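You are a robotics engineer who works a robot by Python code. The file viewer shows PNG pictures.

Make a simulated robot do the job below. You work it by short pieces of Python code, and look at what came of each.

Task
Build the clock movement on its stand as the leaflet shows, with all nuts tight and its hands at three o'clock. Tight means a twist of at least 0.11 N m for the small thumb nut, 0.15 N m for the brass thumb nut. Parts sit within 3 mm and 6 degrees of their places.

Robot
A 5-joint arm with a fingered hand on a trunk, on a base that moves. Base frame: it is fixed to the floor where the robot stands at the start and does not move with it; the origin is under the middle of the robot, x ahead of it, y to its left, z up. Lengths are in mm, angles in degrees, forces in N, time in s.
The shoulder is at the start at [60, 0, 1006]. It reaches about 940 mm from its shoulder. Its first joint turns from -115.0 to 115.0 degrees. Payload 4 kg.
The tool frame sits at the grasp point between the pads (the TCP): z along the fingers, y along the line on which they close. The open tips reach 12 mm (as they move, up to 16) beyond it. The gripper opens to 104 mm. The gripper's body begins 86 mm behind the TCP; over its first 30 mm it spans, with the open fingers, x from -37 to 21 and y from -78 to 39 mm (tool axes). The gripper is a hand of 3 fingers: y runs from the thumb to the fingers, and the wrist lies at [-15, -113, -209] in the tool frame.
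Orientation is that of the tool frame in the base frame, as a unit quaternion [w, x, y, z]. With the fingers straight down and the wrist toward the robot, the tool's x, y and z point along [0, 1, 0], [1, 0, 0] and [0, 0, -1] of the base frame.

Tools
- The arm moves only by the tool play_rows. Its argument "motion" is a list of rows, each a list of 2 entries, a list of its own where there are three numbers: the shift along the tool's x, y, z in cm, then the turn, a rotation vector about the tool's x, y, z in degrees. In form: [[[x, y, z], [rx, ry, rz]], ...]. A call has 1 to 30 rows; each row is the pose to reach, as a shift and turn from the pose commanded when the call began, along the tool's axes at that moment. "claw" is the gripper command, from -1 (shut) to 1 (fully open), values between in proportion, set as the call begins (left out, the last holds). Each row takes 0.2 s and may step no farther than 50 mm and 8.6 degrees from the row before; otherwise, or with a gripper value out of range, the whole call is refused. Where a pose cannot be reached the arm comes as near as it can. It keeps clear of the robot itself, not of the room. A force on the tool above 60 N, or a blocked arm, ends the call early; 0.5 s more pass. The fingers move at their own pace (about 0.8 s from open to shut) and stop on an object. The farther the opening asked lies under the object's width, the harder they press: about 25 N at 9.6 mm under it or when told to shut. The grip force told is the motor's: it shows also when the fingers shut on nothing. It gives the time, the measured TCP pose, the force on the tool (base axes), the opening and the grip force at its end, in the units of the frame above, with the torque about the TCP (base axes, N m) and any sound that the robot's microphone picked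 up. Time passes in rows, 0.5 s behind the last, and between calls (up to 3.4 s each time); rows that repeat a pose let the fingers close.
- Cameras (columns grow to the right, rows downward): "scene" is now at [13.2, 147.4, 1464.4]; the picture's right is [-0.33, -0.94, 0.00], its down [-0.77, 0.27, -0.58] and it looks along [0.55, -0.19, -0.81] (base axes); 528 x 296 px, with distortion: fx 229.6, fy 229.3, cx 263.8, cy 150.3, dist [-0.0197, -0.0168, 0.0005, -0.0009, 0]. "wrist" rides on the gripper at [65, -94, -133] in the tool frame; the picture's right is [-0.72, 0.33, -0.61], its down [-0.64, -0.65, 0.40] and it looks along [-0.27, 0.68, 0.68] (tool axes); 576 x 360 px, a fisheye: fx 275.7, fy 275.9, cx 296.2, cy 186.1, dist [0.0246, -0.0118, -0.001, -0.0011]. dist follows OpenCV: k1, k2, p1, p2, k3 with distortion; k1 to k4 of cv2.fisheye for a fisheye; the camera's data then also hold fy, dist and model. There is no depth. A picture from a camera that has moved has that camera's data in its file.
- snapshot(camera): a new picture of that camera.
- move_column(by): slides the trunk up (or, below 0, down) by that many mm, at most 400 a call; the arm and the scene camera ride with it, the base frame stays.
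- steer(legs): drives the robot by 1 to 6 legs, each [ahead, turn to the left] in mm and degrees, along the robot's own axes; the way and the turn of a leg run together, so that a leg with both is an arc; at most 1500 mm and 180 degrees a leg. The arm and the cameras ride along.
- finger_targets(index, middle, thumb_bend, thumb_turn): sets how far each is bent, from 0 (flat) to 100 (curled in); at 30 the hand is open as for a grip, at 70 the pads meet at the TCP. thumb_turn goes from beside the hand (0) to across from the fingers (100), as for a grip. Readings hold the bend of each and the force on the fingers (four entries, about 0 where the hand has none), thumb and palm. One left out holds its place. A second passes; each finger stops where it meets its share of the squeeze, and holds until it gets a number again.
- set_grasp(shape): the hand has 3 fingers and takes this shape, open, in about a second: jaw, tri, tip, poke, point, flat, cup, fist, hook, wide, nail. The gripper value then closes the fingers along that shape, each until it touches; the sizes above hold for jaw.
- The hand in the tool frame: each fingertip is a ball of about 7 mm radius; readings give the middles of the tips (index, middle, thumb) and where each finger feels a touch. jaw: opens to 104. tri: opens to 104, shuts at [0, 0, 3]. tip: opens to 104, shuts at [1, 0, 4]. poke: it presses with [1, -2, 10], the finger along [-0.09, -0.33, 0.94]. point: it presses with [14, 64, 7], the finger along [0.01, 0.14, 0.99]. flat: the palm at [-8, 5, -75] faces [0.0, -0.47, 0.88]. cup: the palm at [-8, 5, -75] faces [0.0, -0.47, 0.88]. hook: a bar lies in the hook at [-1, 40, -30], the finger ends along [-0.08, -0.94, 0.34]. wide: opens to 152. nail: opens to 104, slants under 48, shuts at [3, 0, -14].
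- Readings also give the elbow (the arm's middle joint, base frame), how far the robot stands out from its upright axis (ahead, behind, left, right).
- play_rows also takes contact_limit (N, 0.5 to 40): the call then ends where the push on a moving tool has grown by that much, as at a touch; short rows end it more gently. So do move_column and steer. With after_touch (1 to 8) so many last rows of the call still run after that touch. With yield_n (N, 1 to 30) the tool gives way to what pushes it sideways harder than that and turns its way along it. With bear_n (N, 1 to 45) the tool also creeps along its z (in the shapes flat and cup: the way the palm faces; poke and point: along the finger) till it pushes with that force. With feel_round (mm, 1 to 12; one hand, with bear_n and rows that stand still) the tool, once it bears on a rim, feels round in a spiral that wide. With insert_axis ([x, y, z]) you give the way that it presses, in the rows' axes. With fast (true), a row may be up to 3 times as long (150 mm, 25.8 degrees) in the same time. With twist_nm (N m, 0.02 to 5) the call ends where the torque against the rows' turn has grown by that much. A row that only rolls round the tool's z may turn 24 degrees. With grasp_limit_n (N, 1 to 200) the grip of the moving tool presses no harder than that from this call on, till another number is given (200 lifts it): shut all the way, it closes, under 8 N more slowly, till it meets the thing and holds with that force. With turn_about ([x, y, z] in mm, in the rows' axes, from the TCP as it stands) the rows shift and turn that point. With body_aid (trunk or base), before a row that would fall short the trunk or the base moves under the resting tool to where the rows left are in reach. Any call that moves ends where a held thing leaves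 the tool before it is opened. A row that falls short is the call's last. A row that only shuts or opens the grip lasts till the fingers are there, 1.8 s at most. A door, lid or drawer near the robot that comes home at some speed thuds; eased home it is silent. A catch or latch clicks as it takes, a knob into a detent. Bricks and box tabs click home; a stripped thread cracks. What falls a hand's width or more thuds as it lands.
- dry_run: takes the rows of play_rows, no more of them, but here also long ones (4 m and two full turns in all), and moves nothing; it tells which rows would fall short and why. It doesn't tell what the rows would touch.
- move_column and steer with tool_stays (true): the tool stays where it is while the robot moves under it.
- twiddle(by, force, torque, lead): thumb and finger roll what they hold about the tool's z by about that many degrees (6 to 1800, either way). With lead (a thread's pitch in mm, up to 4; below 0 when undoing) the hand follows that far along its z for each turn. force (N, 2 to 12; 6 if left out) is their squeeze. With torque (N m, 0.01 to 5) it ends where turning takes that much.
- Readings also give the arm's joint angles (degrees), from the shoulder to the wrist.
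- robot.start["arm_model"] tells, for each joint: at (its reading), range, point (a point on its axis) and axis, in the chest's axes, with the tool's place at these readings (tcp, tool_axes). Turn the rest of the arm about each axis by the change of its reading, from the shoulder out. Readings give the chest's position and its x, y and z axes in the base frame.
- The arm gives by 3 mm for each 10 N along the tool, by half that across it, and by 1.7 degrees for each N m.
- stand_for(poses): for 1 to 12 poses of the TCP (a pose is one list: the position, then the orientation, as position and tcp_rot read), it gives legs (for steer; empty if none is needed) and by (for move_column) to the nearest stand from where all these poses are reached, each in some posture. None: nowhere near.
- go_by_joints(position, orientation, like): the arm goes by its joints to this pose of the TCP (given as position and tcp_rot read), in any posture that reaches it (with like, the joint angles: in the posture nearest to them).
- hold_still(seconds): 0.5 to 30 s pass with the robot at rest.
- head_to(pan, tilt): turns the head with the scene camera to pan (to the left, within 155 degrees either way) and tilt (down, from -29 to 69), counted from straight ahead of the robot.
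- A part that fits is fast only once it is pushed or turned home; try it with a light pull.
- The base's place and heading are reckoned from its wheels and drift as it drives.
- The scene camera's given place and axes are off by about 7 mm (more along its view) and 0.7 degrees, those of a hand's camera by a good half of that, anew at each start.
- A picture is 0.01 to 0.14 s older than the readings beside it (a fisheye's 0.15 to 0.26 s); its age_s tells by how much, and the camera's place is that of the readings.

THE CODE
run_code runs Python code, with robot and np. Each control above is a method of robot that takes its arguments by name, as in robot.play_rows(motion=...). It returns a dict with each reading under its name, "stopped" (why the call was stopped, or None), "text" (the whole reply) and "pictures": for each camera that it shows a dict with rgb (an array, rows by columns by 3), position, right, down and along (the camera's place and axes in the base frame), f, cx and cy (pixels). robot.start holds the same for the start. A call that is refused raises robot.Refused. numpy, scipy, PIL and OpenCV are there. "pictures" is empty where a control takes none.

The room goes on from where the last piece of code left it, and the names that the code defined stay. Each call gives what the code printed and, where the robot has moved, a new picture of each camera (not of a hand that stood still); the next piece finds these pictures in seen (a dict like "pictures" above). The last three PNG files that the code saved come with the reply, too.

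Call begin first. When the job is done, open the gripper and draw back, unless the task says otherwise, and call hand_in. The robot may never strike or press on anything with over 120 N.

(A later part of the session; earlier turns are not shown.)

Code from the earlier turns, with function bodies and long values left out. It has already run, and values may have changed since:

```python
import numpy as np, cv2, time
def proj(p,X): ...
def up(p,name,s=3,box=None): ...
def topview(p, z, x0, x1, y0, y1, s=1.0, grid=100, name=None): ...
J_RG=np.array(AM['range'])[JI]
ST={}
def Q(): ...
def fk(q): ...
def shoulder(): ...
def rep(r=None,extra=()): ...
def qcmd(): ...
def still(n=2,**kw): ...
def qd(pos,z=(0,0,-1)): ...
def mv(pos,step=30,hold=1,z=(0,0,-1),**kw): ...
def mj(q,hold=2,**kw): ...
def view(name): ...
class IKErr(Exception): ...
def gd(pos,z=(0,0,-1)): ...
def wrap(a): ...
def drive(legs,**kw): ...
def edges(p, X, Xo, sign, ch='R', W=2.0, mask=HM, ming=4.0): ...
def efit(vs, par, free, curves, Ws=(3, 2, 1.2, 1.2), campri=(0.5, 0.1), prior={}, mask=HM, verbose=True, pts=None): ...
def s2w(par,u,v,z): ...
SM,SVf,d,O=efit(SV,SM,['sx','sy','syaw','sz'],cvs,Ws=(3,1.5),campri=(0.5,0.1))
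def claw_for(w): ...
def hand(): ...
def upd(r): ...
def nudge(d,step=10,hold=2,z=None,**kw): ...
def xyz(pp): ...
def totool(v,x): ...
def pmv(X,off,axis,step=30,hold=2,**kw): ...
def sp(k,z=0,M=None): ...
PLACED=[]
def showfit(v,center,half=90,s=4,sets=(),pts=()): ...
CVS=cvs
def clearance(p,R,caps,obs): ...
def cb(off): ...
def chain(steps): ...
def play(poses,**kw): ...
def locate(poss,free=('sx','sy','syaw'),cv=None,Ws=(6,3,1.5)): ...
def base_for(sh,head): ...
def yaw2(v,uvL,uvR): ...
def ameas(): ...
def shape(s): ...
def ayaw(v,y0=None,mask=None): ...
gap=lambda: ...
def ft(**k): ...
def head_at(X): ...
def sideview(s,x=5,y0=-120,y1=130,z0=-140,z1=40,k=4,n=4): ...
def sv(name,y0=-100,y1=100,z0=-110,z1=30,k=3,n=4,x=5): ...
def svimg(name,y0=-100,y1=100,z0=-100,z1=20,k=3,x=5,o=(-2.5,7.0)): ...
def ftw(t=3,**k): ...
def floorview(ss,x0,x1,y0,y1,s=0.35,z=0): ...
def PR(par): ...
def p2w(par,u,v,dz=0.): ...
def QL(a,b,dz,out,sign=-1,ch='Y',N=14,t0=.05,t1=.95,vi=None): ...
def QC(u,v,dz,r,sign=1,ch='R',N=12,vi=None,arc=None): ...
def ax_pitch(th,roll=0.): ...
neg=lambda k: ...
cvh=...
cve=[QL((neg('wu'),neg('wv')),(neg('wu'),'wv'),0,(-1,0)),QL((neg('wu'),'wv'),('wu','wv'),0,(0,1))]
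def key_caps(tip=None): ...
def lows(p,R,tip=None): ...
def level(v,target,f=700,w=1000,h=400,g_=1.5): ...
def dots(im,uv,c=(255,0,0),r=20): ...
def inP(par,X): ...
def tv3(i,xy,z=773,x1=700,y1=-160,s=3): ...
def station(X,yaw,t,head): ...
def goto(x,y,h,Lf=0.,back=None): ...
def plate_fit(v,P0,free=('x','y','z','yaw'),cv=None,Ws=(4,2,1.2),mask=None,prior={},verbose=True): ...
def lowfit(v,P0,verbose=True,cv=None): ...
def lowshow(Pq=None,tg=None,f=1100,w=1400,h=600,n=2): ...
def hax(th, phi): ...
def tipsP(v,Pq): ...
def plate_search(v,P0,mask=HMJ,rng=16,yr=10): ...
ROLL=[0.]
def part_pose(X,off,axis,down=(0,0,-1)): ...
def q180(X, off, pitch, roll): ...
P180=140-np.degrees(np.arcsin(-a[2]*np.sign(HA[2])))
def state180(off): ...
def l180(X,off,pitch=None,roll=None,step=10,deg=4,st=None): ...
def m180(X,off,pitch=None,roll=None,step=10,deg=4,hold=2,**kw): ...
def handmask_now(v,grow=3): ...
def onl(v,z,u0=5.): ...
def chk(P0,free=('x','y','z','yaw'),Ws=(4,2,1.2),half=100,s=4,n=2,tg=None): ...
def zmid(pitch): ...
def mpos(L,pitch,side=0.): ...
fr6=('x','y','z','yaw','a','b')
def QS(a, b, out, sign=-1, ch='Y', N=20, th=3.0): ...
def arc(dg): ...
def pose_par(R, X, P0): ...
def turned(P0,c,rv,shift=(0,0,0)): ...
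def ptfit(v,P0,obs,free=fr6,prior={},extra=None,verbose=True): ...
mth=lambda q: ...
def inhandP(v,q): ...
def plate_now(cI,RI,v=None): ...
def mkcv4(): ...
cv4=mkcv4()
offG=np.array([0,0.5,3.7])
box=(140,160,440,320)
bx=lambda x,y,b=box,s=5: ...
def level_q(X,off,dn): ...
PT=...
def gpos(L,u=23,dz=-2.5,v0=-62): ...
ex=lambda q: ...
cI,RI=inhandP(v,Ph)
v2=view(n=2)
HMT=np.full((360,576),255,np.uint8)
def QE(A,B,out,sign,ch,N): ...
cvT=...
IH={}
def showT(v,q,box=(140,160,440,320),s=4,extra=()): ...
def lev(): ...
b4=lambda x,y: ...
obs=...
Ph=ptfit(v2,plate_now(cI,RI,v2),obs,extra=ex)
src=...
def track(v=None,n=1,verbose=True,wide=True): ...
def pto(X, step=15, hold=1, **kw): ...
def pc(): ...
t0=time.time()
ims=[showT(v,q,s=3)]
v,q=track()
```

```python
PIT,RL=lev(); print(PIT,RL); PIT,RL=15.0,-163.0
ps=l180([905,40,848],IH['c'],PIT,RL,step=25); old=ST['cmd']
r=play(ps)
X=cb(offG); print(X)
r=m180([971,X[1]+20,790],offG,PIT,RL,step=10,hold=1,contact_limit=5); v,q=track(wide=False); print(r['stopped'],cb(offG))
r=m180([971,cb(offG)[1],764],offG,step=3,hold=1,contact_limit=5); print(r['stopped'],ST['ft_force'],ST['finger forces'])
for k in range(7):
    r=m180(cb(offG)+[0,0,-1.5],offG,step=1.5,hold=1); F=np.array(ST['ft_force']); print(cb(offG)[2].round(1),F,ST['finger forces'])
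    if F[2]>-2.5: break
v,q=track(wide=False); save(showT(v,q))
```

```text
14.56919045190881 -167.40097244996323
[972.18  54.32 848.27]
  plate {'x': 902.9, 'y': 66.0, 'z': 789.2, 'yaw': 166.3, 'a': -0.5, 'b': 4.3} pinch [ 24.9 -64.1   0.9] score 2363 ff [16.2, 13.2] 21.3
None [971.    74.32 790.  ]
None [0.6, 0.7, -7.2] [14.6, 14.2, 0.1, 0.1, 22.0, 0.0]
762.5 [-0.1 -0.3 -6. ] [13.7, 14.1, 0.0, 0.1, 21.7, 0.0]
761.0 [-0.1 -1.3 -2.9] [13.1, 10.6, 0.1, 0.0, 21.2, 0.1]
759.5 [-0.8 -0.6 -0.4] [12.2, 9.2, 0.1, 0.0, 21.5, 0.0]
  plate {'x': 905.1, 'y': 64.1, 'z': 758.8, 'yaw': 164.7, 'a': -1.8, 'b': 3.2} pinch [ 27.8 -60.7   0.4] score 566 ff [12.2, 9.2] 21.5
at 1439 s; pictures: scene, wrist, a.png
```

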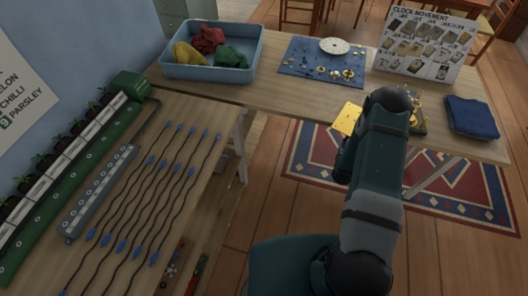

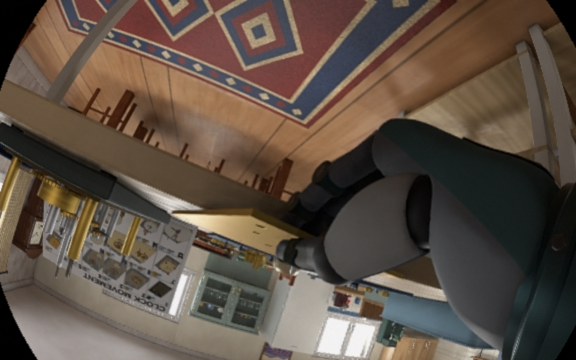

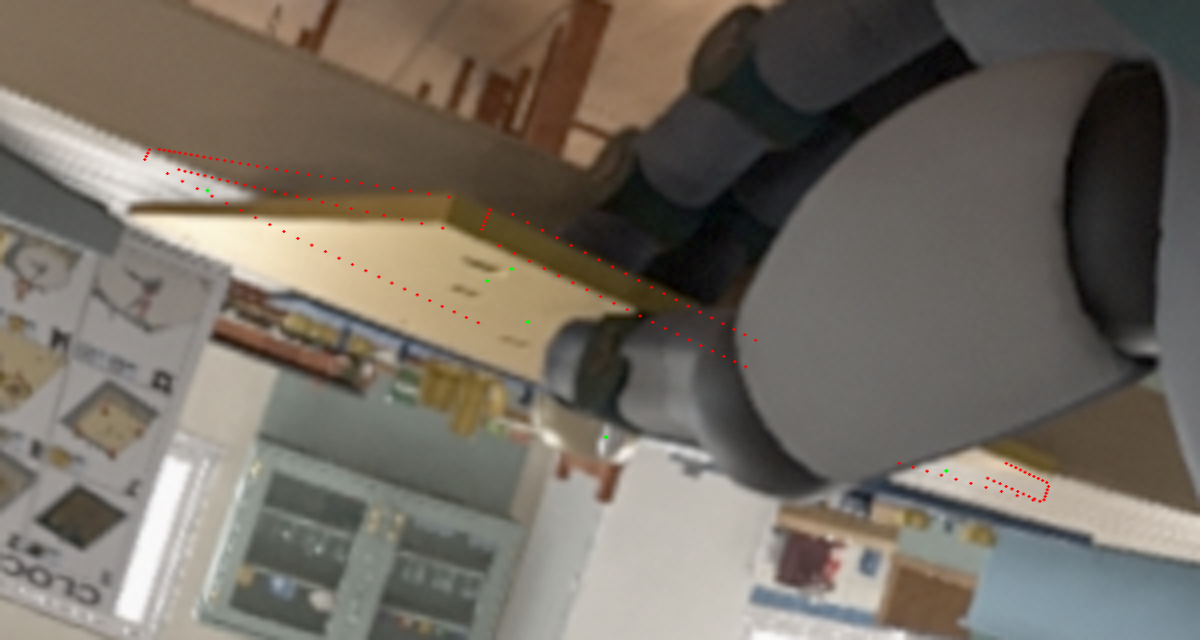

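```python
import inspect
print(ST['cmd'][0],cb(offG),state180(offG)); rep(); hand()
still(6,claw=claw_for(26)); rep(); hand()
c=cb(offG); az=np.arctan2(*(c-shoulder())[[1,0]]); back=-np.array([np.cos(az),np.sin(az),0])
r=m180(c+back*45,offG,step=8,contact_limit=4); rep(); hand()
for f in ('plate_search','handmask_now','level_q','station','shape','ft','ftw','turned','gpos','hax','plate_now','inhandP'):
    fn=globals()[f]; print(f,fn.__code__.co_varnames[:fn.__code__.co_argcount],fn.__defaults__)
print(PT, offG, P180)
```

```text
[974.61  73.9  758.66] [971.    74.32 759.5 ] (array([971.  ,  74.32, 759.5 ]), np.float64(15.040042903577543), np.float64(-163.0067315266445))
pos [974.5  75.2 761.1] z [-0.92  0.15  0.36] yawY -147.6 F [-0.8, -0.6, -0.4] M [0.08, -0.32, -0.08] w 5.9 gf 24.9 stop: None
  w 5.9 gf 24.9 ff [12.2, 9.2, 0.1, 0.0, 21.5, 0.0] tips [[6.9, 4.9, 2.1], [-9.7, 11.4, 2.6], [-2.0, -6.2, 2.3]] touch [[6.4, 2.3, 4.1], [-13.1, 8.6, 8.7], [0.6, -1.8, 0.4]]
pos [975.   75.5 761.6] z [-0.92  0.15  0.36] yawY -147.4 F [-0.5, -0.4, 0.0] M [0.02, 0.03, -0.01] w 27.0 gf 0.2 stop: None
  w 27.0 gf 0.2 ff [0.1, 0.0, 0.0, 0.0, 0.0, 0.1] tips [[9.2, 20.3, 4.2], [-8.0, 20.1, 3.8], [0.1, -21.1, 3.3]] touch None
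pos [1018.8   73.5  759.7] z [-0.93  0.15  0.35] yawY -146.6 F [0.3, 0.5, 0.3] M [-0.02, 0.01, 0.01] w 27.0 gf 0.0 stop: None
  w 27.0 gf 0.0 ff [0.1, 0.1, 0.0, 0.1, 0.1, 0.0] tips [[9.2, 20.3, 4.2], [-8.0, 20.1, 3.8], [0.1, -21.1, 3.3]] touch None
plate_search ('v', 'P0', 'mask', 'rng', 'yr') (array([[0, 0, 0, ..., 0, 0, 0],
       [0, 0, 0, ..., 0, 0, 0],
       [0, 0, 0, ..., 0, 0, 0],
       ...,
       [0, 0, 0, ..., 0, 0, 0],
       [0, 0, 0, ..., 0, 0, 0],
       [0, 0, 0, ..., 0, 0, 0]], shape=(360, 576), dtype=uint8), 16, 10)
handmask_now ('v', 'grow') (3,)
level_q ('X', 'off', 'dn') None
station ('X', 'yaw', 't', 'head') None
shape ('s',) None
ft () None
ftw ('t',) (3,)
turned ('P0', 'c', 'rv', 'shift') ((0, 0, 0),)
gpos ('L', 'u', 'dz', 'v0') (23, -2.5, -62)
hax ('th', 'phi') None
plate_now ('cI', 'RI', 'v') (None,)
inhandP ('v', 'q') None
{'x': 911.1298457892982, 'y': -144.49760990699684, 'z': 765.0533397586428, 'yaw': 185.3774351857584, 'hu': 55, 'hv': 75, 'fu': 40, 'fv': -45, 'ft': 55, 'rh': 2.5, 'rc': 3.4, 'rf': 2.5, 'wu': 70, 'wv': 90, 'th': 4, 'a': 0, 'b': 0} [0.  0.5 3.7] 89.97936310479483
at 1446 s; pictures: scene, wrist
```

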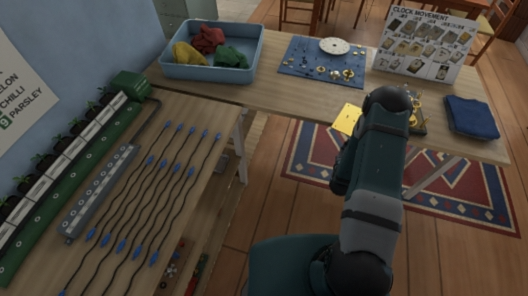

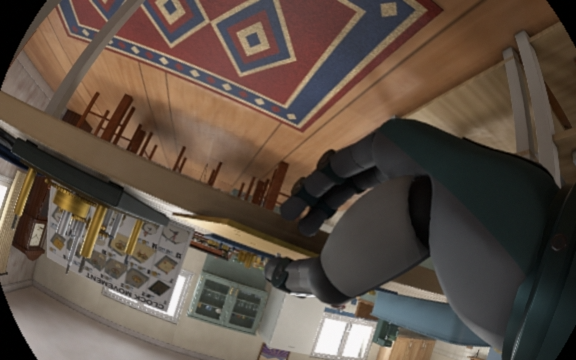

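```python
r=m180([1025,72,800],offG,60,-168,step=15,deg=5,hold=3); rep()
v=view(n=2); mk=handmask_now(v)
P0=dict(PT); P0.update(x=903,y=66,z=765,yaw=165,a=0,b=0)
P1=plate_search(v,P0,mk); print(P1 if not isinstance(P1,dict) else {k:P1[k] for k in 'x y z yaw'.split()})
PT=plate_fit(v,P1,cv=cvh+cve,mask=mk,prior={'z':0.5})
save(showfit(v,xyz(PT),170,3,[(PT,cvh+cve,(255,0,0))]))
```

```text
pos [1028.    70.8  801.2] z [-0.91  0.1  -0.4 ] yawY -22.7 F [-0.3, 0.0, 0.3] M [0.0, 0.0, 0.04] w 27.0 gf 0.1 stop: None
score 368.19696
{'x': np.float64(906.5), 'y': np.float64(66.5), 'z': 765, 'yaw': np.float64(167.0)}
x=906.29±0.30 y=65.69±0.13 z=764.83±0.22 yaw=167.18±0.08 | n 103 med 0.10
at 1449 s; pictures: scene, wrist, a.png
```

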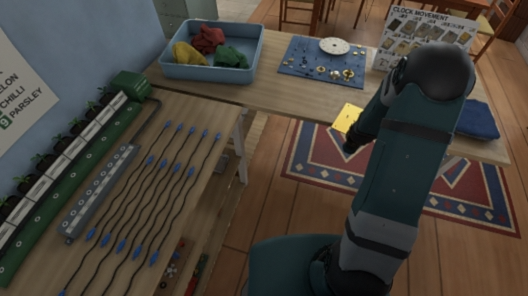

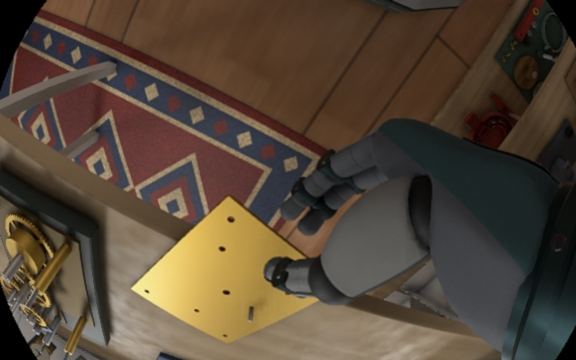

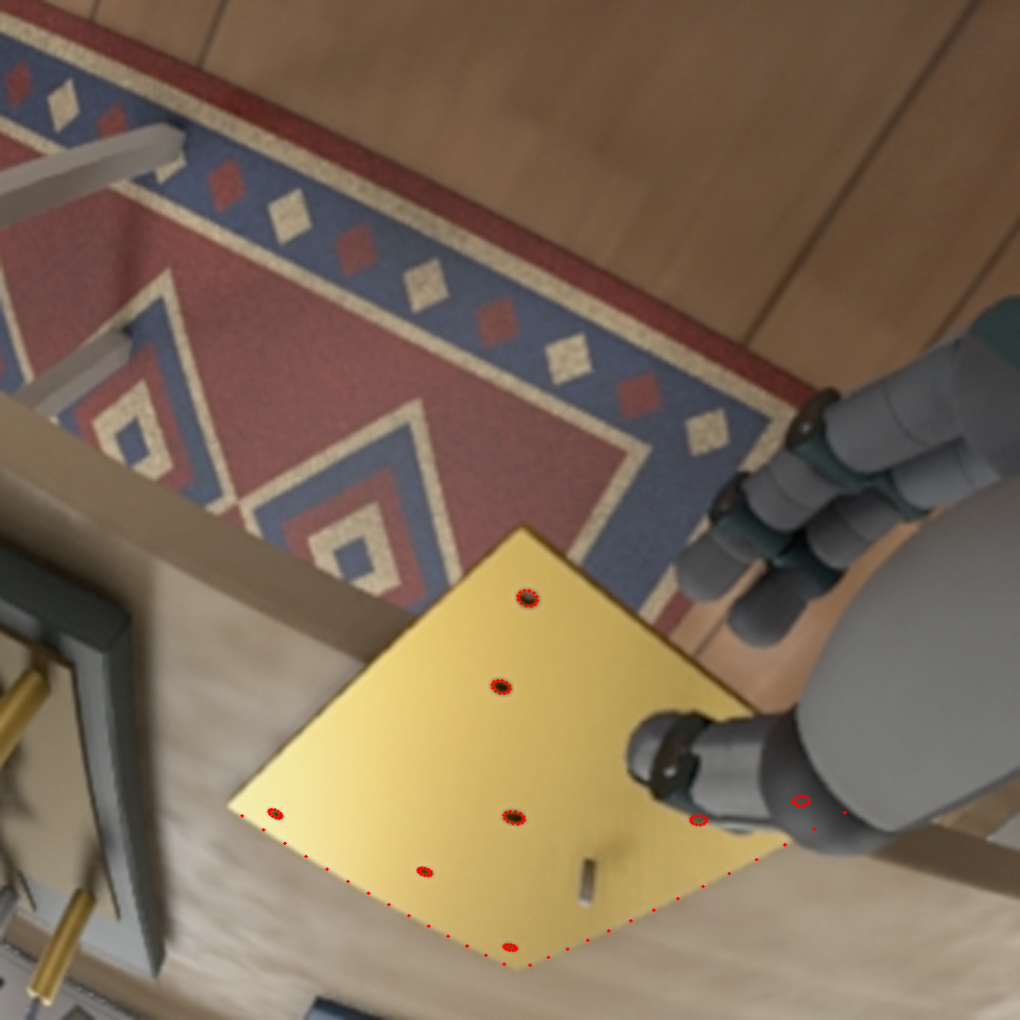

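```python
im=topview(v,761,760,1060,-80,380,2.5,50); save(gain(im,1.3))
print(SM)
```

```text
{'sx': 796.7707153556312, 'sy': 260.73519721174193, 'syaw': 189.57078625763373, 'pu': 55, 'pv': 75, 'zsh': 843, 'zpl': 787, 'zb': 782.5, 'ph': 70, 'pvf': 90, 'pvn': -90, 'bh': 79, 'bvf': 163, 'bvn': -99.0, 'bellu': 0, 'bellv': 126, 'zbell': 837, 'anchoru': -1.2, 'anchorv': 78.2, 'escapeu': -1.3, 'escapev': 46.2, 'thirdu': 28.25, 'thirdv': 28.35, 'barrelu': 0, 'barrelv': -46, 'ra': 2.8167964456723613, 'rc': 3.513212077766072, 'cu': 0, 'cv': 0, 'rs': 2.8, 'sz': 0.10545890008794973}
at 1449 s; pictures: a.png
```

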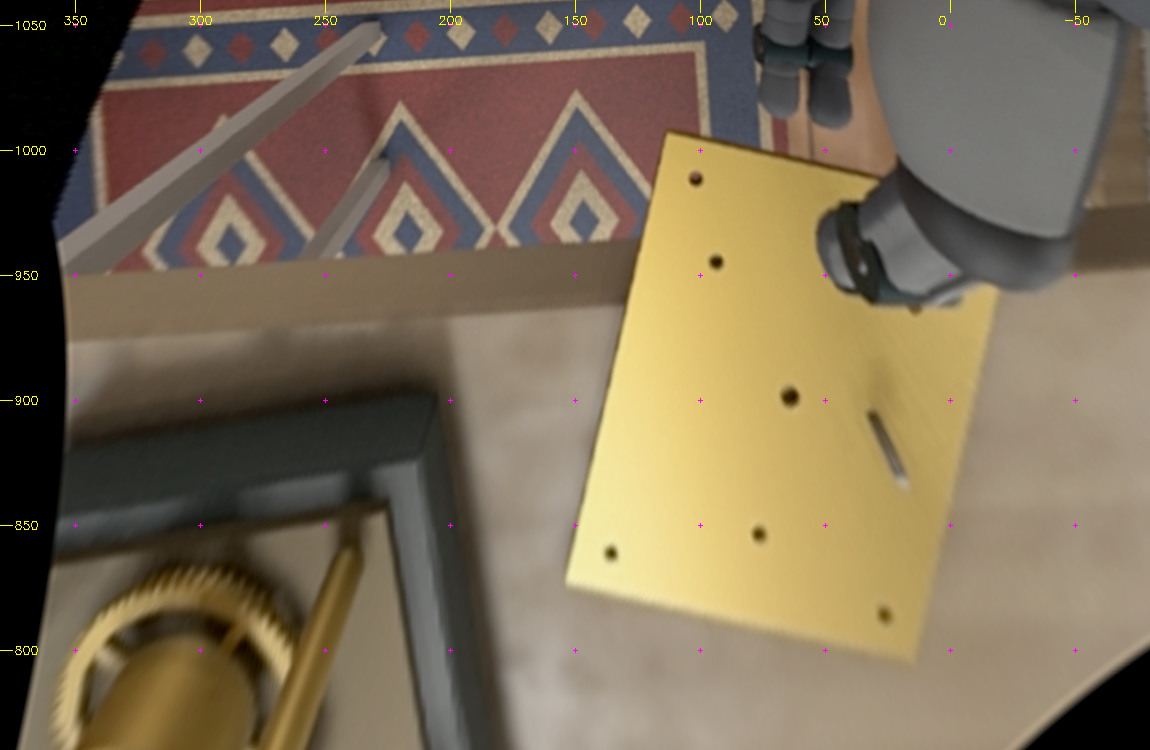

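```python
print(IH, PIT, RL)
import dis
def relpose(pitch,roll,relyaw,u,v,dz=-2.5,X=(971,74,762.5)):
    q=q180(X,offG,pitch,roll); p,R=fk(q); d=np.array(X)-shoulder(); az=np.degrees(np.arctan2(d[1],d[0]))
    Pp=dict(x=0,y=0,z=0,yaw=az+relyaw); c=np.array(X)-p2w(Pp,u,v,dz); Pp.update(x=c[0],y=c[1],z=c[2]); return p,R,Pp
# present in-hand yaw
ql=level_q(np.array([971,74,800.]),offG,-IH['R'][:,2]); p,R=fk(ql); Rp=R@IH['R']; d=np.array([971,74,800.])-shoulder()
print('level q',ql,'rel yaw',wrap(np.degrees(np.arctan2(Rp[1,0],Rp[0,0]))-np.degrees(np.arctan2(d[1],d[0]))))
def shut_caps():
    th=[(-2,-6.2,2.3),(2,-16,-15),(5,-27,-46),(8,-27,-90)]
    c=[(th[0],th[1],7),(th[1],th[2],8.5),(th[2],th[3],14)]
    for ix in ([(6.9,4.9,2.1),(8,16,-9),(10,25,-32),(12,29,-76)],[(-9.7,11.4,2.6),(-9.5,23,-6),(-9,35,-28),(-9,29,-76)]):
        c+=[(ix[0],ix[1],7),(ix[1],ix[2],7.5),(ix[2],ix[3],8.5)]
    return c
for ry in (0,-5,-10,-15):
  for (u,vv) in ((20,-61),(23,-61),(26,-61),(23,-65)):
    p,R,Pp=relpose(15,-163,ry,u,vv)
    z=lambda zz: zz-852.
    obs={'pipe':(p2w(Pp,0,-46,z(810)),p2w(Pp,0,-46,z(836)),6.3),'NR':(p2w(Pp,55,-75,z(790)),p2w(Pp,55,-75,z(840)),5),'NL':(p2w(Pp,-55,-75,z(790)),p2w(Pp,-55,-75,z(840)),5),'drum':(p2w(Pp,0,-46,z(780)),p2w(Pp,0,-46,z(786)),24)}
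    cs=shut_caps()
    print(ry,u,vv,clearance(p,R,cs[3:],obs),'low',round(min(min((p+R@np.array(a))[2],(p+R@np.array(b))[2])-r for a,b,r in cs)-Pp['z']+852,1), inP(Pp,p+R@np.array([6.9,4.9,2.1])).round(0),inP(Pp,p+R@np.array([-9.7,11.4,2.6])).round(0),inP(Pp,p+R@np.array([-2,-6.2,2.3])).round(0))
```

```text
{'c': array([-13.07,  29.98,  62.2 ]), 'R': array([[ 0.22, -0.95, -0.23],
       [ 0.34,  0.3 , -0.89],
       [ 0.91,  0.11,  0.39]])} 15.0 -163.0
level q [  18.78   60.65  118.99  -76.66 -166.32] rel yaw -13.81815422281531
0 20 -61 {'pipe': 1.2, 'NR': 20.9, 'NL': 39.9, 'drum': 7.0} low 784.3 [ 25. -61.  -9.] [  8. -58. -10.] [ 20. -65.   4.]
0 23 -61 {'pipe': 2.7, 'NR': 18.1, 'NL': 42.8, 'drum': 7.0} low 784.3 [ 28. -61.  -9.] [ 11. -58. -10.] [ 23. -65.   4.]
0 26 -61 {'pipe': 4.4, 'NR': 15.4, 'NL': 45.8, 'drum': 7.2} low 784.3 [ 31. -61.  -9.] [ 14. -58. -10.] [ 26. -65.   4.]
0 23 -65 {'pipe': 6.1, 'NR': 16.6, 'NL': 43.3, 'drum': 10.2} low 784.3 [ 28. -65.  -9.] [ 11. -62. -10.] [ 23. -69.   4.]
-5 20 -61 {'pipe': 2.2, 'NR': 20.5, 'NL': 41.6, 'drum': 8.4} low 784.3 [ 25. -61.  -9.] [  8. -59. -10.] [ 20. -65.   4.]
-5 23 -61 {'pipe': 3.7, 'NR': 17.6, 'NL': 44.6, 'drum': 8.5} low 784.3 [ 28. -61.  -9.] [ 11. -59. -10.] [ 23. -65.   4.]
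-5 26 -61 {'pipe': 5.5, 'NR': 14.6, 'NL': 47.6, 'drum': 8.8} low 784.3 [ 31. -61.  -9.] [ 14. -59. -10.] [ 26. -65.   4.]
-5 23 -65 {'pipe': 7.0, 'NR': 16.7, 'NL': 45.0, 'drum': 11.8} low 784.3 [ 28. -65.  -9.] [ 11. -63. -10.] [ 23. -69.   4.]
-10 20 -61 {'pipe': 3.2, 'NR': 19.5, 'NL': 43.3, 'drum': 9.8} low 784.3 [ 25. -60.  -9.] [  7. -60. -10.] [ 20. -65.   4.]
-10 23 -61 {'pipe': 4.6, 'NR': 16.5, 'NL': 46.3, 'drum': 10.0} low 784.3 [ 28. -60.  -9.] [ 10. -60. -10.] [ 23. -65.   4.]
-10 26 -61 {'pipe': 6.4, 'NR': 13.5, 'NL': 49.3, 'drum': 10.4} low 784.3 [ 31. -60.  -9.] [ 13. -60. -10.] [ 26. -65.   4.]
-10 23 -65 {'pipe': 8.0, 'NR': 16.4, 'NL': 46.8, 'drum': 13.3} low 784.3 [ 28. -64.  -9.] [ 10. -64. -10.] [ 23. -69.   4.]
-15 20 -61 {'pipe': 4.2, 'NR': 18.1, 'NL': 45.3, 'drum': 11.2} low 784.3 [ 25. -60.  -9.] [  7. -61. -10.] [ 21. -65.   4.]
-15 23 -61 {'pipe': 5.6, 'NR': 15.2, 'NL': 48.3, 'drum': 11.5} low 784.3 [ 28. -60.  -9.] [ 10. -61. -10.] [ 24. -65.   4.]
-15 26 -61 {'pipe': 7.3, 'NR': 12.2, 'NL': 51.3, 'drum': 12.0} low 784.3 [ 31. -60.  -9.] [ 13. -61. -10.] [ 27. -65.   4.]
-15 23 -65 {'pipe': 9.0, 'NR': 15.5, 'NL': 48.9, 'drum': 14.8} low 784.3 [ 28. -64.  -9.] [ 10. -65. -10.] [ 24. -69.   4.]
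at 1449 s; pictures: none, as the robot has not moved
```

```python
r=m180([1080,60,960],offG,70,-168,step=30,deg=6,hold=1); rep()
ROLL[0]=0.
q=qd([1040,20,930])[0]; print(qcmd(),q)
r=mj(q); rep()
shape('point'); robot.hold_still(seconds=1.0); upd(robot.hold_still(seconds=0.6)); hand(); print(ST['bend'])
mv([1030,20,860],hold=3); rep()
v=view(n=2); mk=handmask_now(v)
PT=plate_fit(v,PT,cv=cvh+cv4,mask=mk,prior={'z':0.5})
save(showfit(v,xyz(PT),170,3,[(PT,cvh+cv4,(255,0,0))]))
```

```text
pos [1081.5   59.1  962.6] z [-0.83  0.08 -0.55] yawY -14.4 F [0.0, -0.4, 0.1] M [-0.02, -0.01, 0.01] w 27.0 gf 0.0 stop: None
[  16.88    6.86  123.68   29.43 -168.01] [ 16.88  16.33 117.46   9.19   0.01]
pos [1039.5   21.   929.8] z [ 0. -0. -1.] yawY -176.7 F [0.6, -0.6, -0.5] M [0.0, -0.01, -0.02] w 27.0 gf 0.1 stop: None
  w 0.0 gf 0.0 ff [0.1, 0.0, 0.0, 0.0, 0.0, 0.0] tips [[14.2, 66.7, -1.5], [-10.0, -7.3, -55.5], [18.9, 33.3, -27.0]] touch None
  w 95.8 gf 0.0 ff [0.0, 0.0, 0.0, 0.0, 0.0, 0.0] tips [[13.9, 63.1, 0.3], [-10.0, -7.3, -56.9], [19.3, 29.9, -26.7]] touch None
[29.0, 100.0, 98.0, 87.0]
pos [1028.1   20.6  858.3] z [ 0. -0. -1.] yawY -176.7 F [0.8, -0.2, 0.2] M [-0.01, 0.01, -0.01] w 95.8 gf 0.1 stop: None
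x=904.86±0.22 y=66.01±0.12 z=765.56±0.24 yaw=167.19±0.08 | n 157 med 0.13
at 1462 s; pictures: scene, wrist, a.png
```

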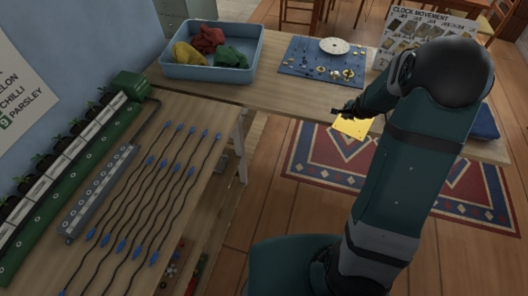

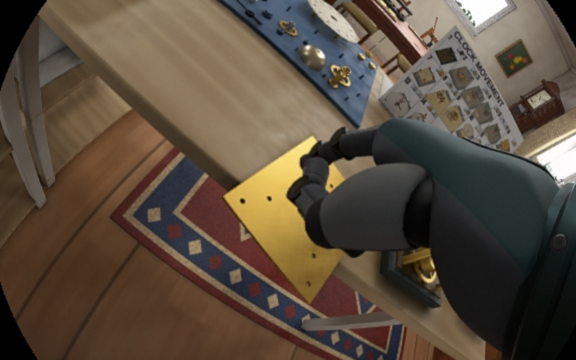

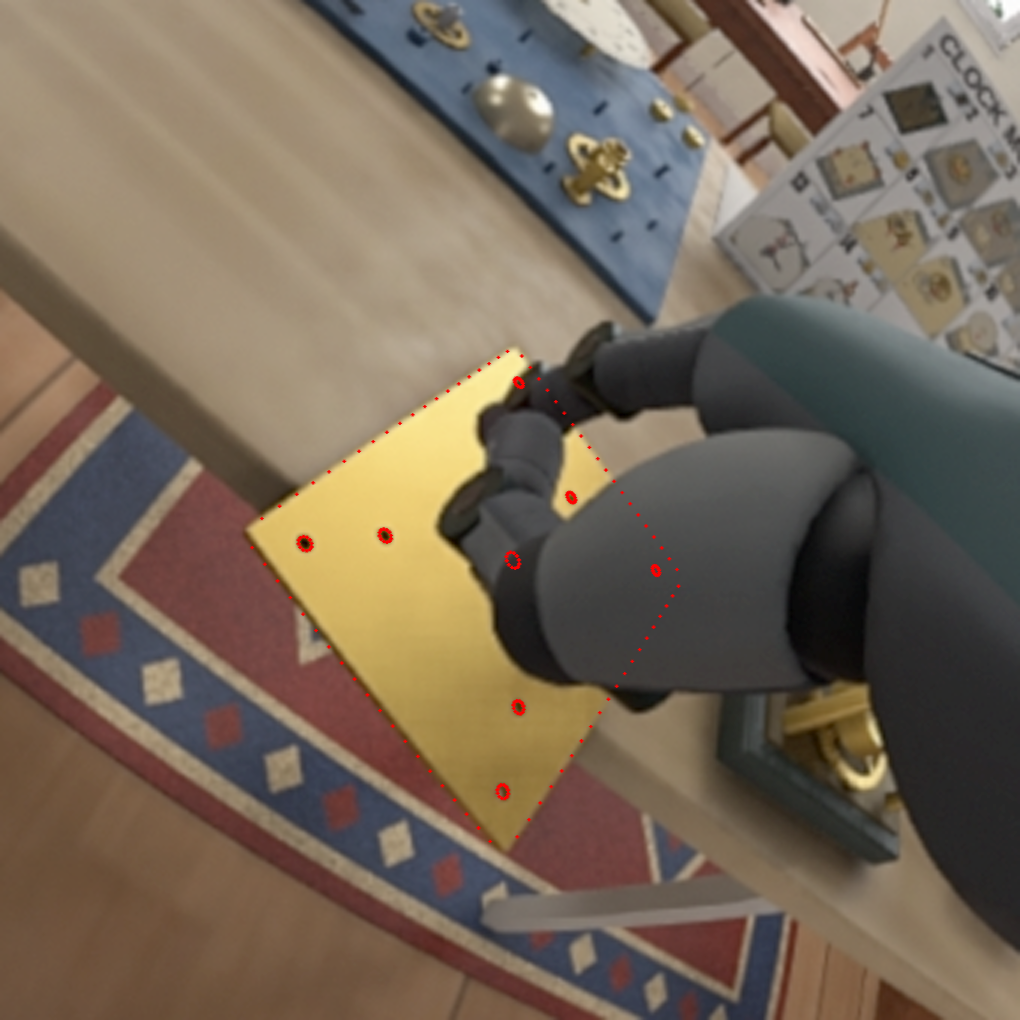

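```python
offI=np.array(ST['fingertips'][0],float); Z=(0,0,1)
def pushpath(P0,dyaw,r=(-77,-78),out=20,c=85,n=8):
    Pp=dict(P0); X=[]; f=np.array([np.cos(np.radians(out)),-np.sin(np.radians(out))]); k=(r[0]*f[1]-r[1]*f[0])/c**2
    for i in range(n):
        s=np.radians(dyaw/n)/k; Pp['yaw']+=dyaw/n/2; c_=p2w(Pp,f[0]*s,f[1]*s); Pp.update(x=c_[0],y=c_[1]); Pp['yaw']+=dyaw/n/2; X.append(np.r_[p2w(Pp,*r)[:2],762.5])
    return X,Pp
X,Pe=pushpath(PT,38); print([round(Pe[k],1) for k in('x','y','yaw')],X[-1])
X,Pe=pushpath(PT,14); print([round(Pe[k],1) for k in('x','y','yaw')],X[-1])
S0=np.r_[p2w(PT,-85,-78)[:2],762.5]; print(S0)
pmv(S0+[0,0,30],offI,Z,hold=1); r=pmv(S0,offI,Z,step=6,contact_limit=3); rep(); hand()
if not r['stopped']:
    ps=chain([(np.r_[p2w(PT,-77,-78)[:2],762.5],offI,Z,5)]+[(x,offI,Z,6) for x in X]); r=play(ps+ps[-1:]*2,contact_limit=8); rep(); hand()
v=view(n=2); mk=handmask_now(v); P1=plate_search(v,Pe,mk)
PT=plate_fit(v,P1,cv=cvh+cv4,mask=mk,prior={'z':0.5}); print(inP(PT,totool(v,offI)))
save(showfit(v,xyz(PT),170,3,[(PT,cvh+cv4,(255,0,0))]))
```

```text
[np.float64(916.1), np.float64(111.9), 205.2] [1019.49   75.39  762.5 ]
[np.float64(912.6), np.float64(81.9), 181.2] [992.14   6.56 762.5 ]
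[962.07 -34.17 762.5 ]
pos [1022.   -12.2  762.9] z [ 0.  0. -1.] yawY -173.1 F [0.5, 0.1, 0.1] M [-0.01, -0.01, -0.01] w 95.8 gf 0.1 stop: None
  w 95.8 gf 0.1 ff [0.0, 0.1, 0.1, 0.1, 0.1, 0.0] tips [[13.9, 63.1, 0.3], [-10.0, -7.3, -56.9], [19.3, 29.9, -26.7]] touch None
pos [1055.1   25.   763. ] z [-0.  0. -1.] yawY -176.5 F [0.4, -0.9, -0.1] M [-0.02, 0.01, 0.1] w 95.8 gf 0.0 stop: None
  w 95.8 gf 0.0 ff [1.7, 0.0, 0.0, 0.1, 0.1, 0.0] tips [[14.6, 61.7, -0.2], [-10.0, -7.3, -56.9], [19.3, 29.9, -26.7]] touch [[7.7, 61.5, -0.9], None, None]
score 180.0
x=911.71±0.30 y=81.29±0.18 z=764.67±0.20 yaw=181.32±0.09 | n 109 med 0.16
[-76.27 -79.11  -2.09]
at 1468 s; pictures: scene, wrist, a.png
```

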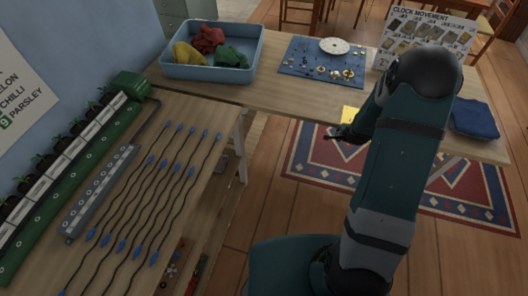

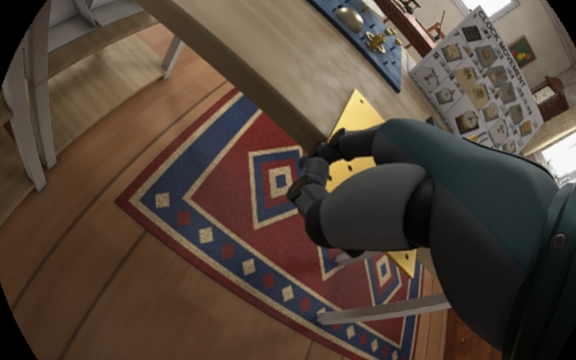

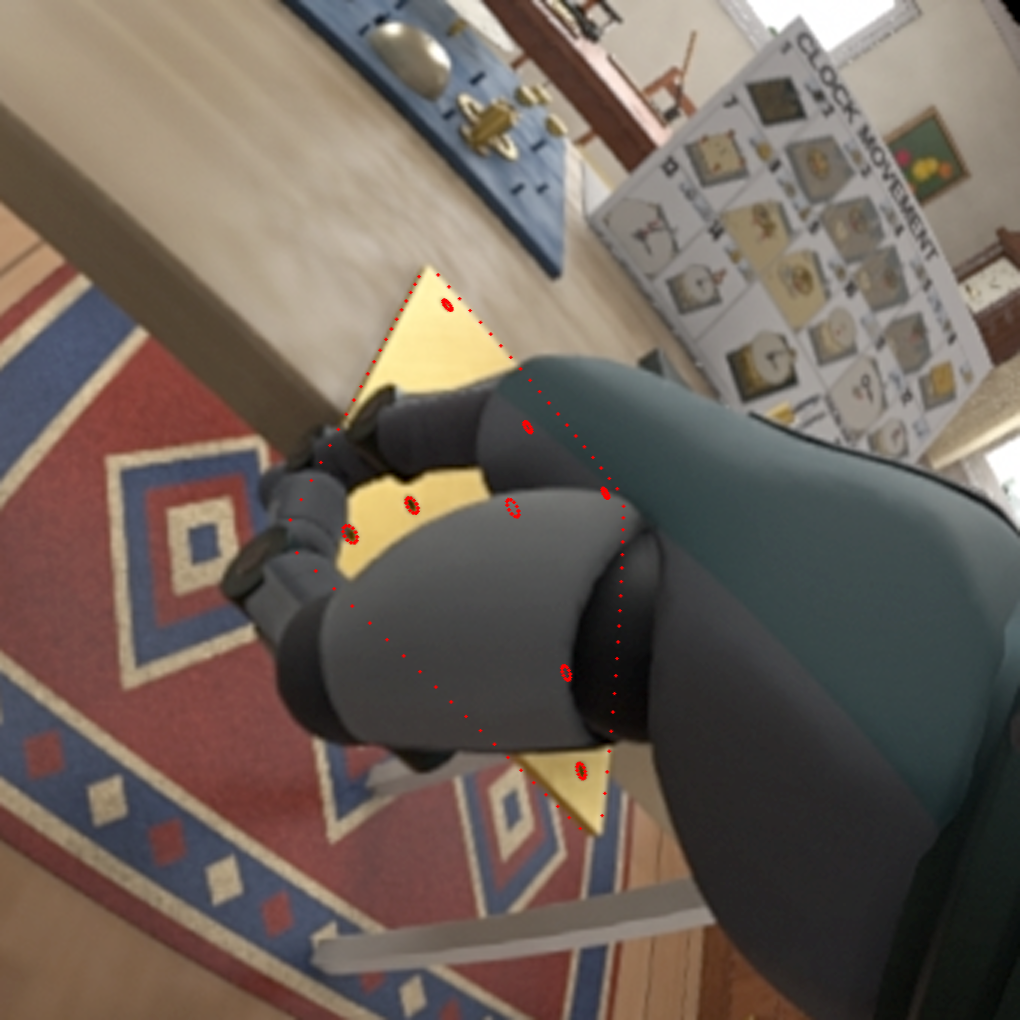

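```python
X,Pe=pushpath(PT,23.7,r=(-76.3,-79),out=17,n=12); print([round(Pe[k],1) for k in('x','y','yaw')],X[-1])
ps=chain([(x,offI,Z,6) for x in X]); r=play(ps+ps[-1:]*2,contact_limit=8); rep(); hand()
c=cb(offI); away=p2w(Pe,-10,0)-p2w(Pe,0,0)
pmv(c+away,offI,Z,step=5,hold=0); nudge([0,0,100],step=25,hold=0); mv([1060,90,880],hold=3)
v=view(n=2); mk=handmask_now(v); P1=plate_search(v,Pe,mk)
PT=plate_fit(v,P1,cv=cvh+cv4,mask=mk,prior={'z':0.5})
save(showfit(v,xyz(PT),170,3,[(PT,cvh+cv4,(255,0,0))]))
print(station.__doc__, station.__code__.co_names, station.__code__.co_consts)
```

```text
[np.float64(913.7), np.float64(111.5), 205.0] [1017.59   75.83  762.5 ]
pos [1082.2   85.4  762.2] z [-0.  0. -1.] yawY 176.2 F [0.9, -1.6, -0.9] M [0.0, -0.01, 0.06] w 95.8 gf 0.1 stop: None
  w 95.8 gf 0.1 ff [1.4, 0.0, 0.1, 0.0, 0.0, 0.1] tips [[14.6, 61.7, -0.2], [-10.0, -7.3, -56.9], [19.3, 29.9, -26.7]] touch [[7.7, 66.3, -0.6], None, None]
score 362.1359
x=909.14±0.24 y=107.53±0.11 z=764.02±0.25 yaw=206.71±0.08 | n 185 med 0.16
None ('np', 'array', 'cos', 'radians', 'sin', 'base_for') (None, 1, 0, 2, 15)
at 1477 s; pictures: scene, wrist, a.png
```

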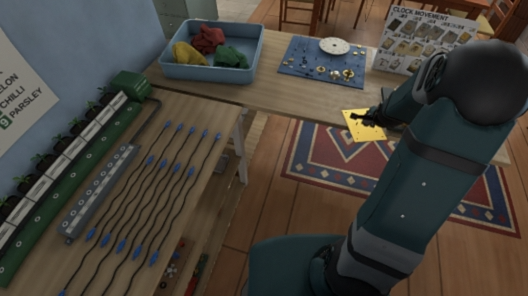

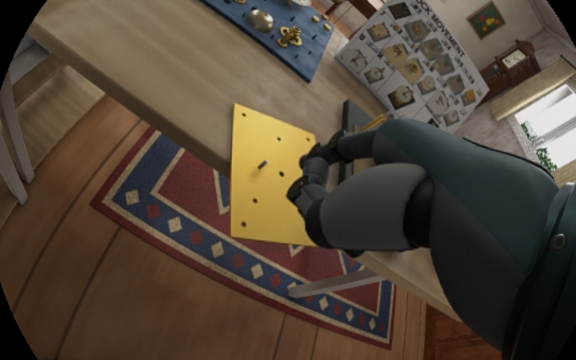

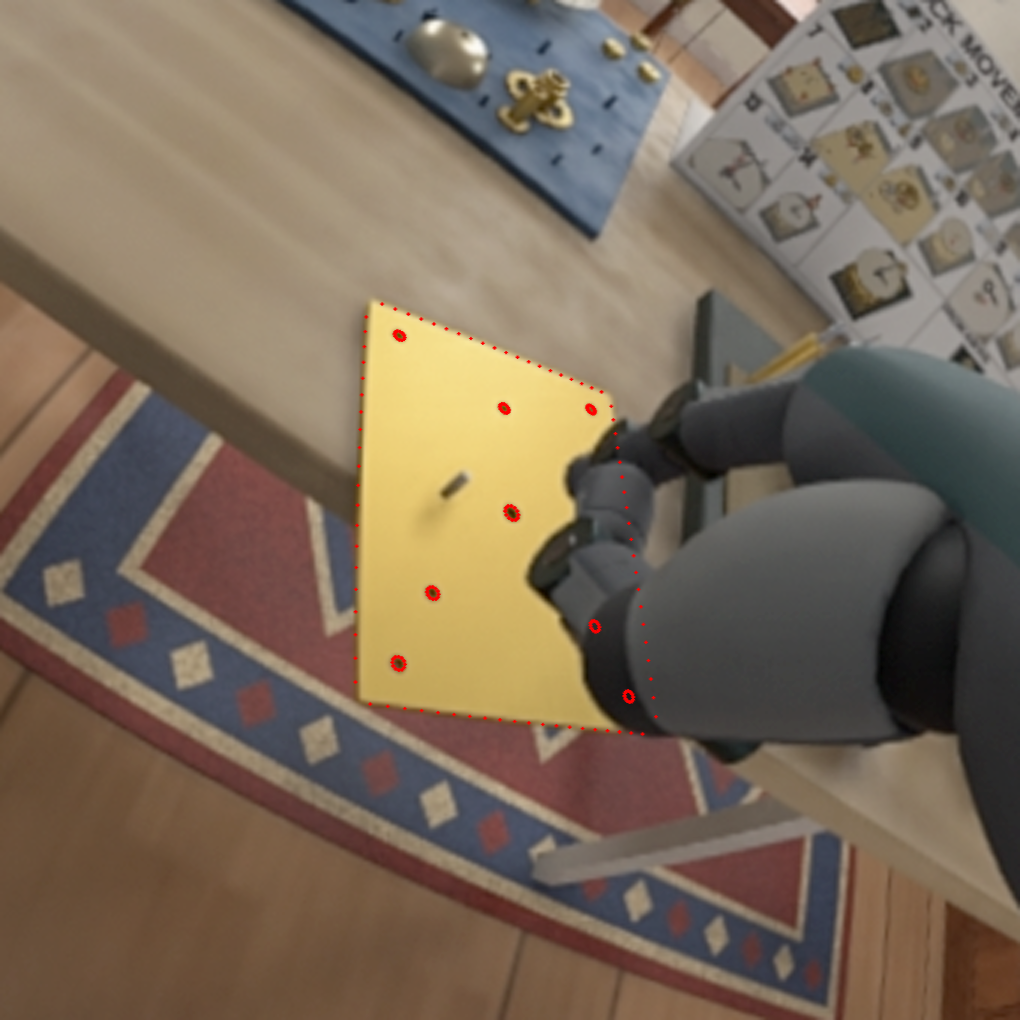

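```python
print(J_RG, shoulder(), ST['trunk travel left (down, up)'])
S=shoulder()
for D in (500,540,580,620,700):
    out=[]
    for z,pit in ((762,15),(850,15),(850,40),(920,15),(930,10)):
        try: q=q180([S[0]-D,S[1],z],offG,pit,-163); out.append(str(q[1:4].round(0)))
        except IKErr as e: out.append('X')
    print(D,out)
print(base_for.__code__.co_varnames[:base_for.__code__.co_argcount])
```

```text
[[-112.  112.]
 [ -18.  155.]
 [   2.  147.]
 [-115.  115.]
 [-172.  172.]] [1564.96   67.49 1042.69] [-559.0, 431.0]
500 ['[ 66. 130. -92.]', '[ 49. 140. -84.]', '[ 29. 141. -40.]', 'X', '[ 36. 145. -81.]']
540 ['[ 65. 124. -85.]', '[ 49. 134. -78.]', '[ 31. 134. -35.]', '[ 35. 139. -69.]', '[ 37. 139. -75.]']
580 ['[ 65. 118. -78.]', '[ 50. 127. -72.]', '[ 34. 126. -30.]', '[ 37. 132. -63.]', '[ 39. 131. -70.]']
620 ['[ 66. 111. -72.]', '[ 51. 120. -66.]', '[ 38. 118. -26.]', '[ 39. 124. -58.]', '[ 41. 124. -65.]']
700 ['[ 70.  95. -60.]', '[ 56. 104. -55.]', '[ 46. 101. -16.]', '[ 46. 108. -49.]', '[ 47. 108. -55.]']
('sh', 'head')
at 1477 s; pictures: none, as the robot has not moved
```

```python
shape('tri'); mv([1120,70,980],hold=1)
b=base_for([1449,518],114); print(b)
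legs=goto(b[0],b[1],114); print(legs)
drive(legs)
```

```text
w 98.5 gf 0.1 ff [0.0, 0.0, 0.0, 0.1, 0.0, 0.1] tips [[8.5, 58.8, 3.4], [-9.2, 54.6, 4.6], [1.7, -55.5, 2.9]] touch None
[1473.4   463.19]
[[0, np.float64(-88.86617037145885)], [np.float64(403.0057508149004), 0], [0, np.float64(2.470399033175113)]]
base [1466.4, 459.1, 114.5] shoulder [1444.99  513.34 1041.8 ]
at 1487 s; pictures: scene, wrist
```

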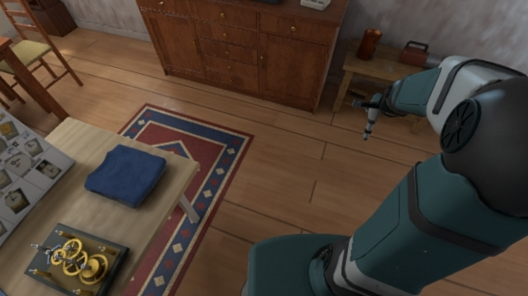

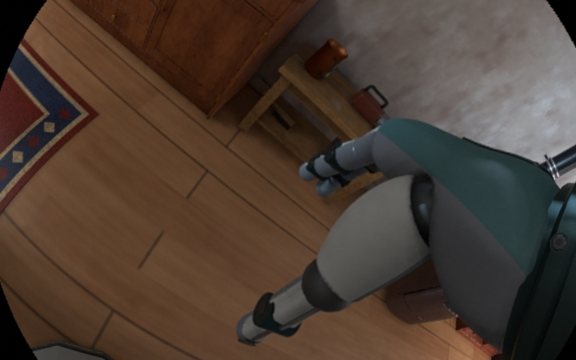

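```python
q=qd([960,320,960])[0]; print(qcmd(),q)
still(1,claw=claw_for(4)); mj(q); gd([960,320,960]); 
upd(robot.head_to(pan=75,tilt=55))
mv([880,330,930],hold=3); v=view(n=2)
SM.update(sx=791,sy=266)
save(showfit(v,sp('centre',830),150,3,[(SM,CVS,(0,255,0))]))
print(PLACED)
```

```text
[ 22.62  -0.33 129.47  13.85   0.06] [-85.45  12.55 116.73  13.71   0.  ]
[('barrel', 793, 42), ('barrel', 810, 25), ('centre', 817, 36), ('third', 824, 31), ('escape', 831, 24), ('anchor', 831, 33)]
at 1502 s; pictures: scene, wrist, a.png
```

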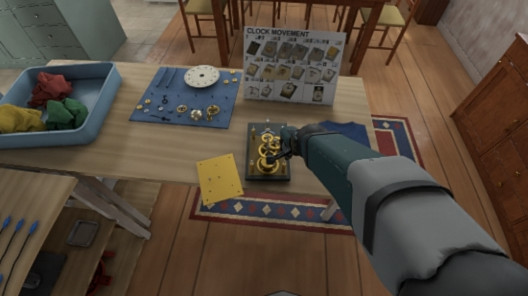

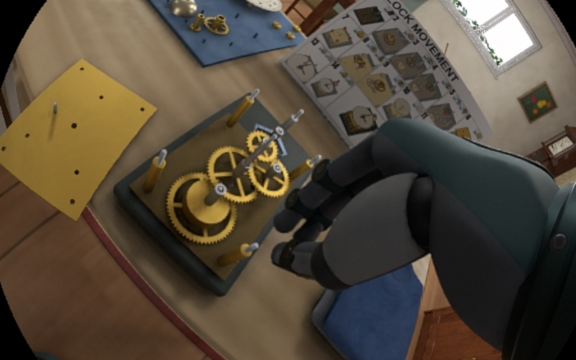

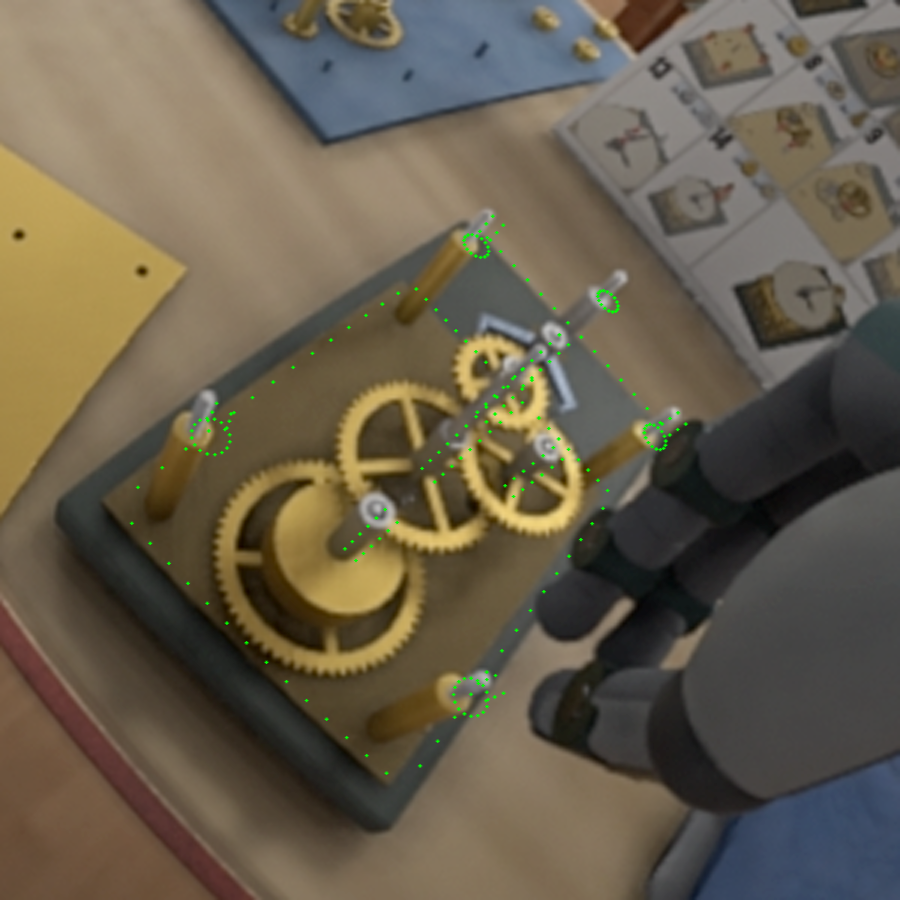

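```python
SM.update(sx=791.5,sy=262)
vs=locate([[880,330,930],[860,350,925],[905,310,920]],free=('sx','sy','syaw','sz'),Ws=(5,3,1.5,1.2)); print({k:round(SM[k],2) for k in('sx','sy','syaw','sz')})
im1=showfit(vs[1],sp('centre',830),130,3,[(SM,CVS,(0,255,0))])
mv([1020,230,880],hold=3); v=view(n=2); mk=handmask_now(v); P1=plate_search(v,PT,mk)
PT=plate_fit(v,P1,cv=cvh+cv4,mask=mk,prior={'z':0.5})
save(np.hstack([im1,showfit(v,xyz(PT),130,3,[(PT,cvh+cv4,(255,0,0))])]))
S=shoulder()
az=lambda X: np.degrees(np.arctan2(X[1]-S[1],X[0]-S[0]))%360
print('rel yaw at grip',PT['yaw']-az(p2w(PT,23,-61)),'at place',SM['syaw']-az(s2w(SM,23,-61,850)))
```

```text
sx=795.40±0.19 sy=261.30±0.10 syaw=189.34±0.07 sz=-0.28±0.25 | n 107 med 0.16
sx=794.71±0.16 sy=262.09±0.09 syaw=189.31±0.06 sz=0.42±0.22 | n 110 med 0.15
sx=795.12±0.29 sy=259.34±0.16 syaw=189.39±0.09 sz=-0.78±0.40 | n 66 med 0.16
{'sx': 795.08, 'sy': 260.91, 'syaw': 189.35, 'sz': -0.21}
score 480.0
x=911.37±0.18 y=99.88±0.12 z=764.75±0.20 yaw=206.88±0.06 | n 269 med 0.15
rel yaw at grip -9.847607746512153 at place -10.97381038261534
at 1506 s; pictures: scene, wrist, a.png
```

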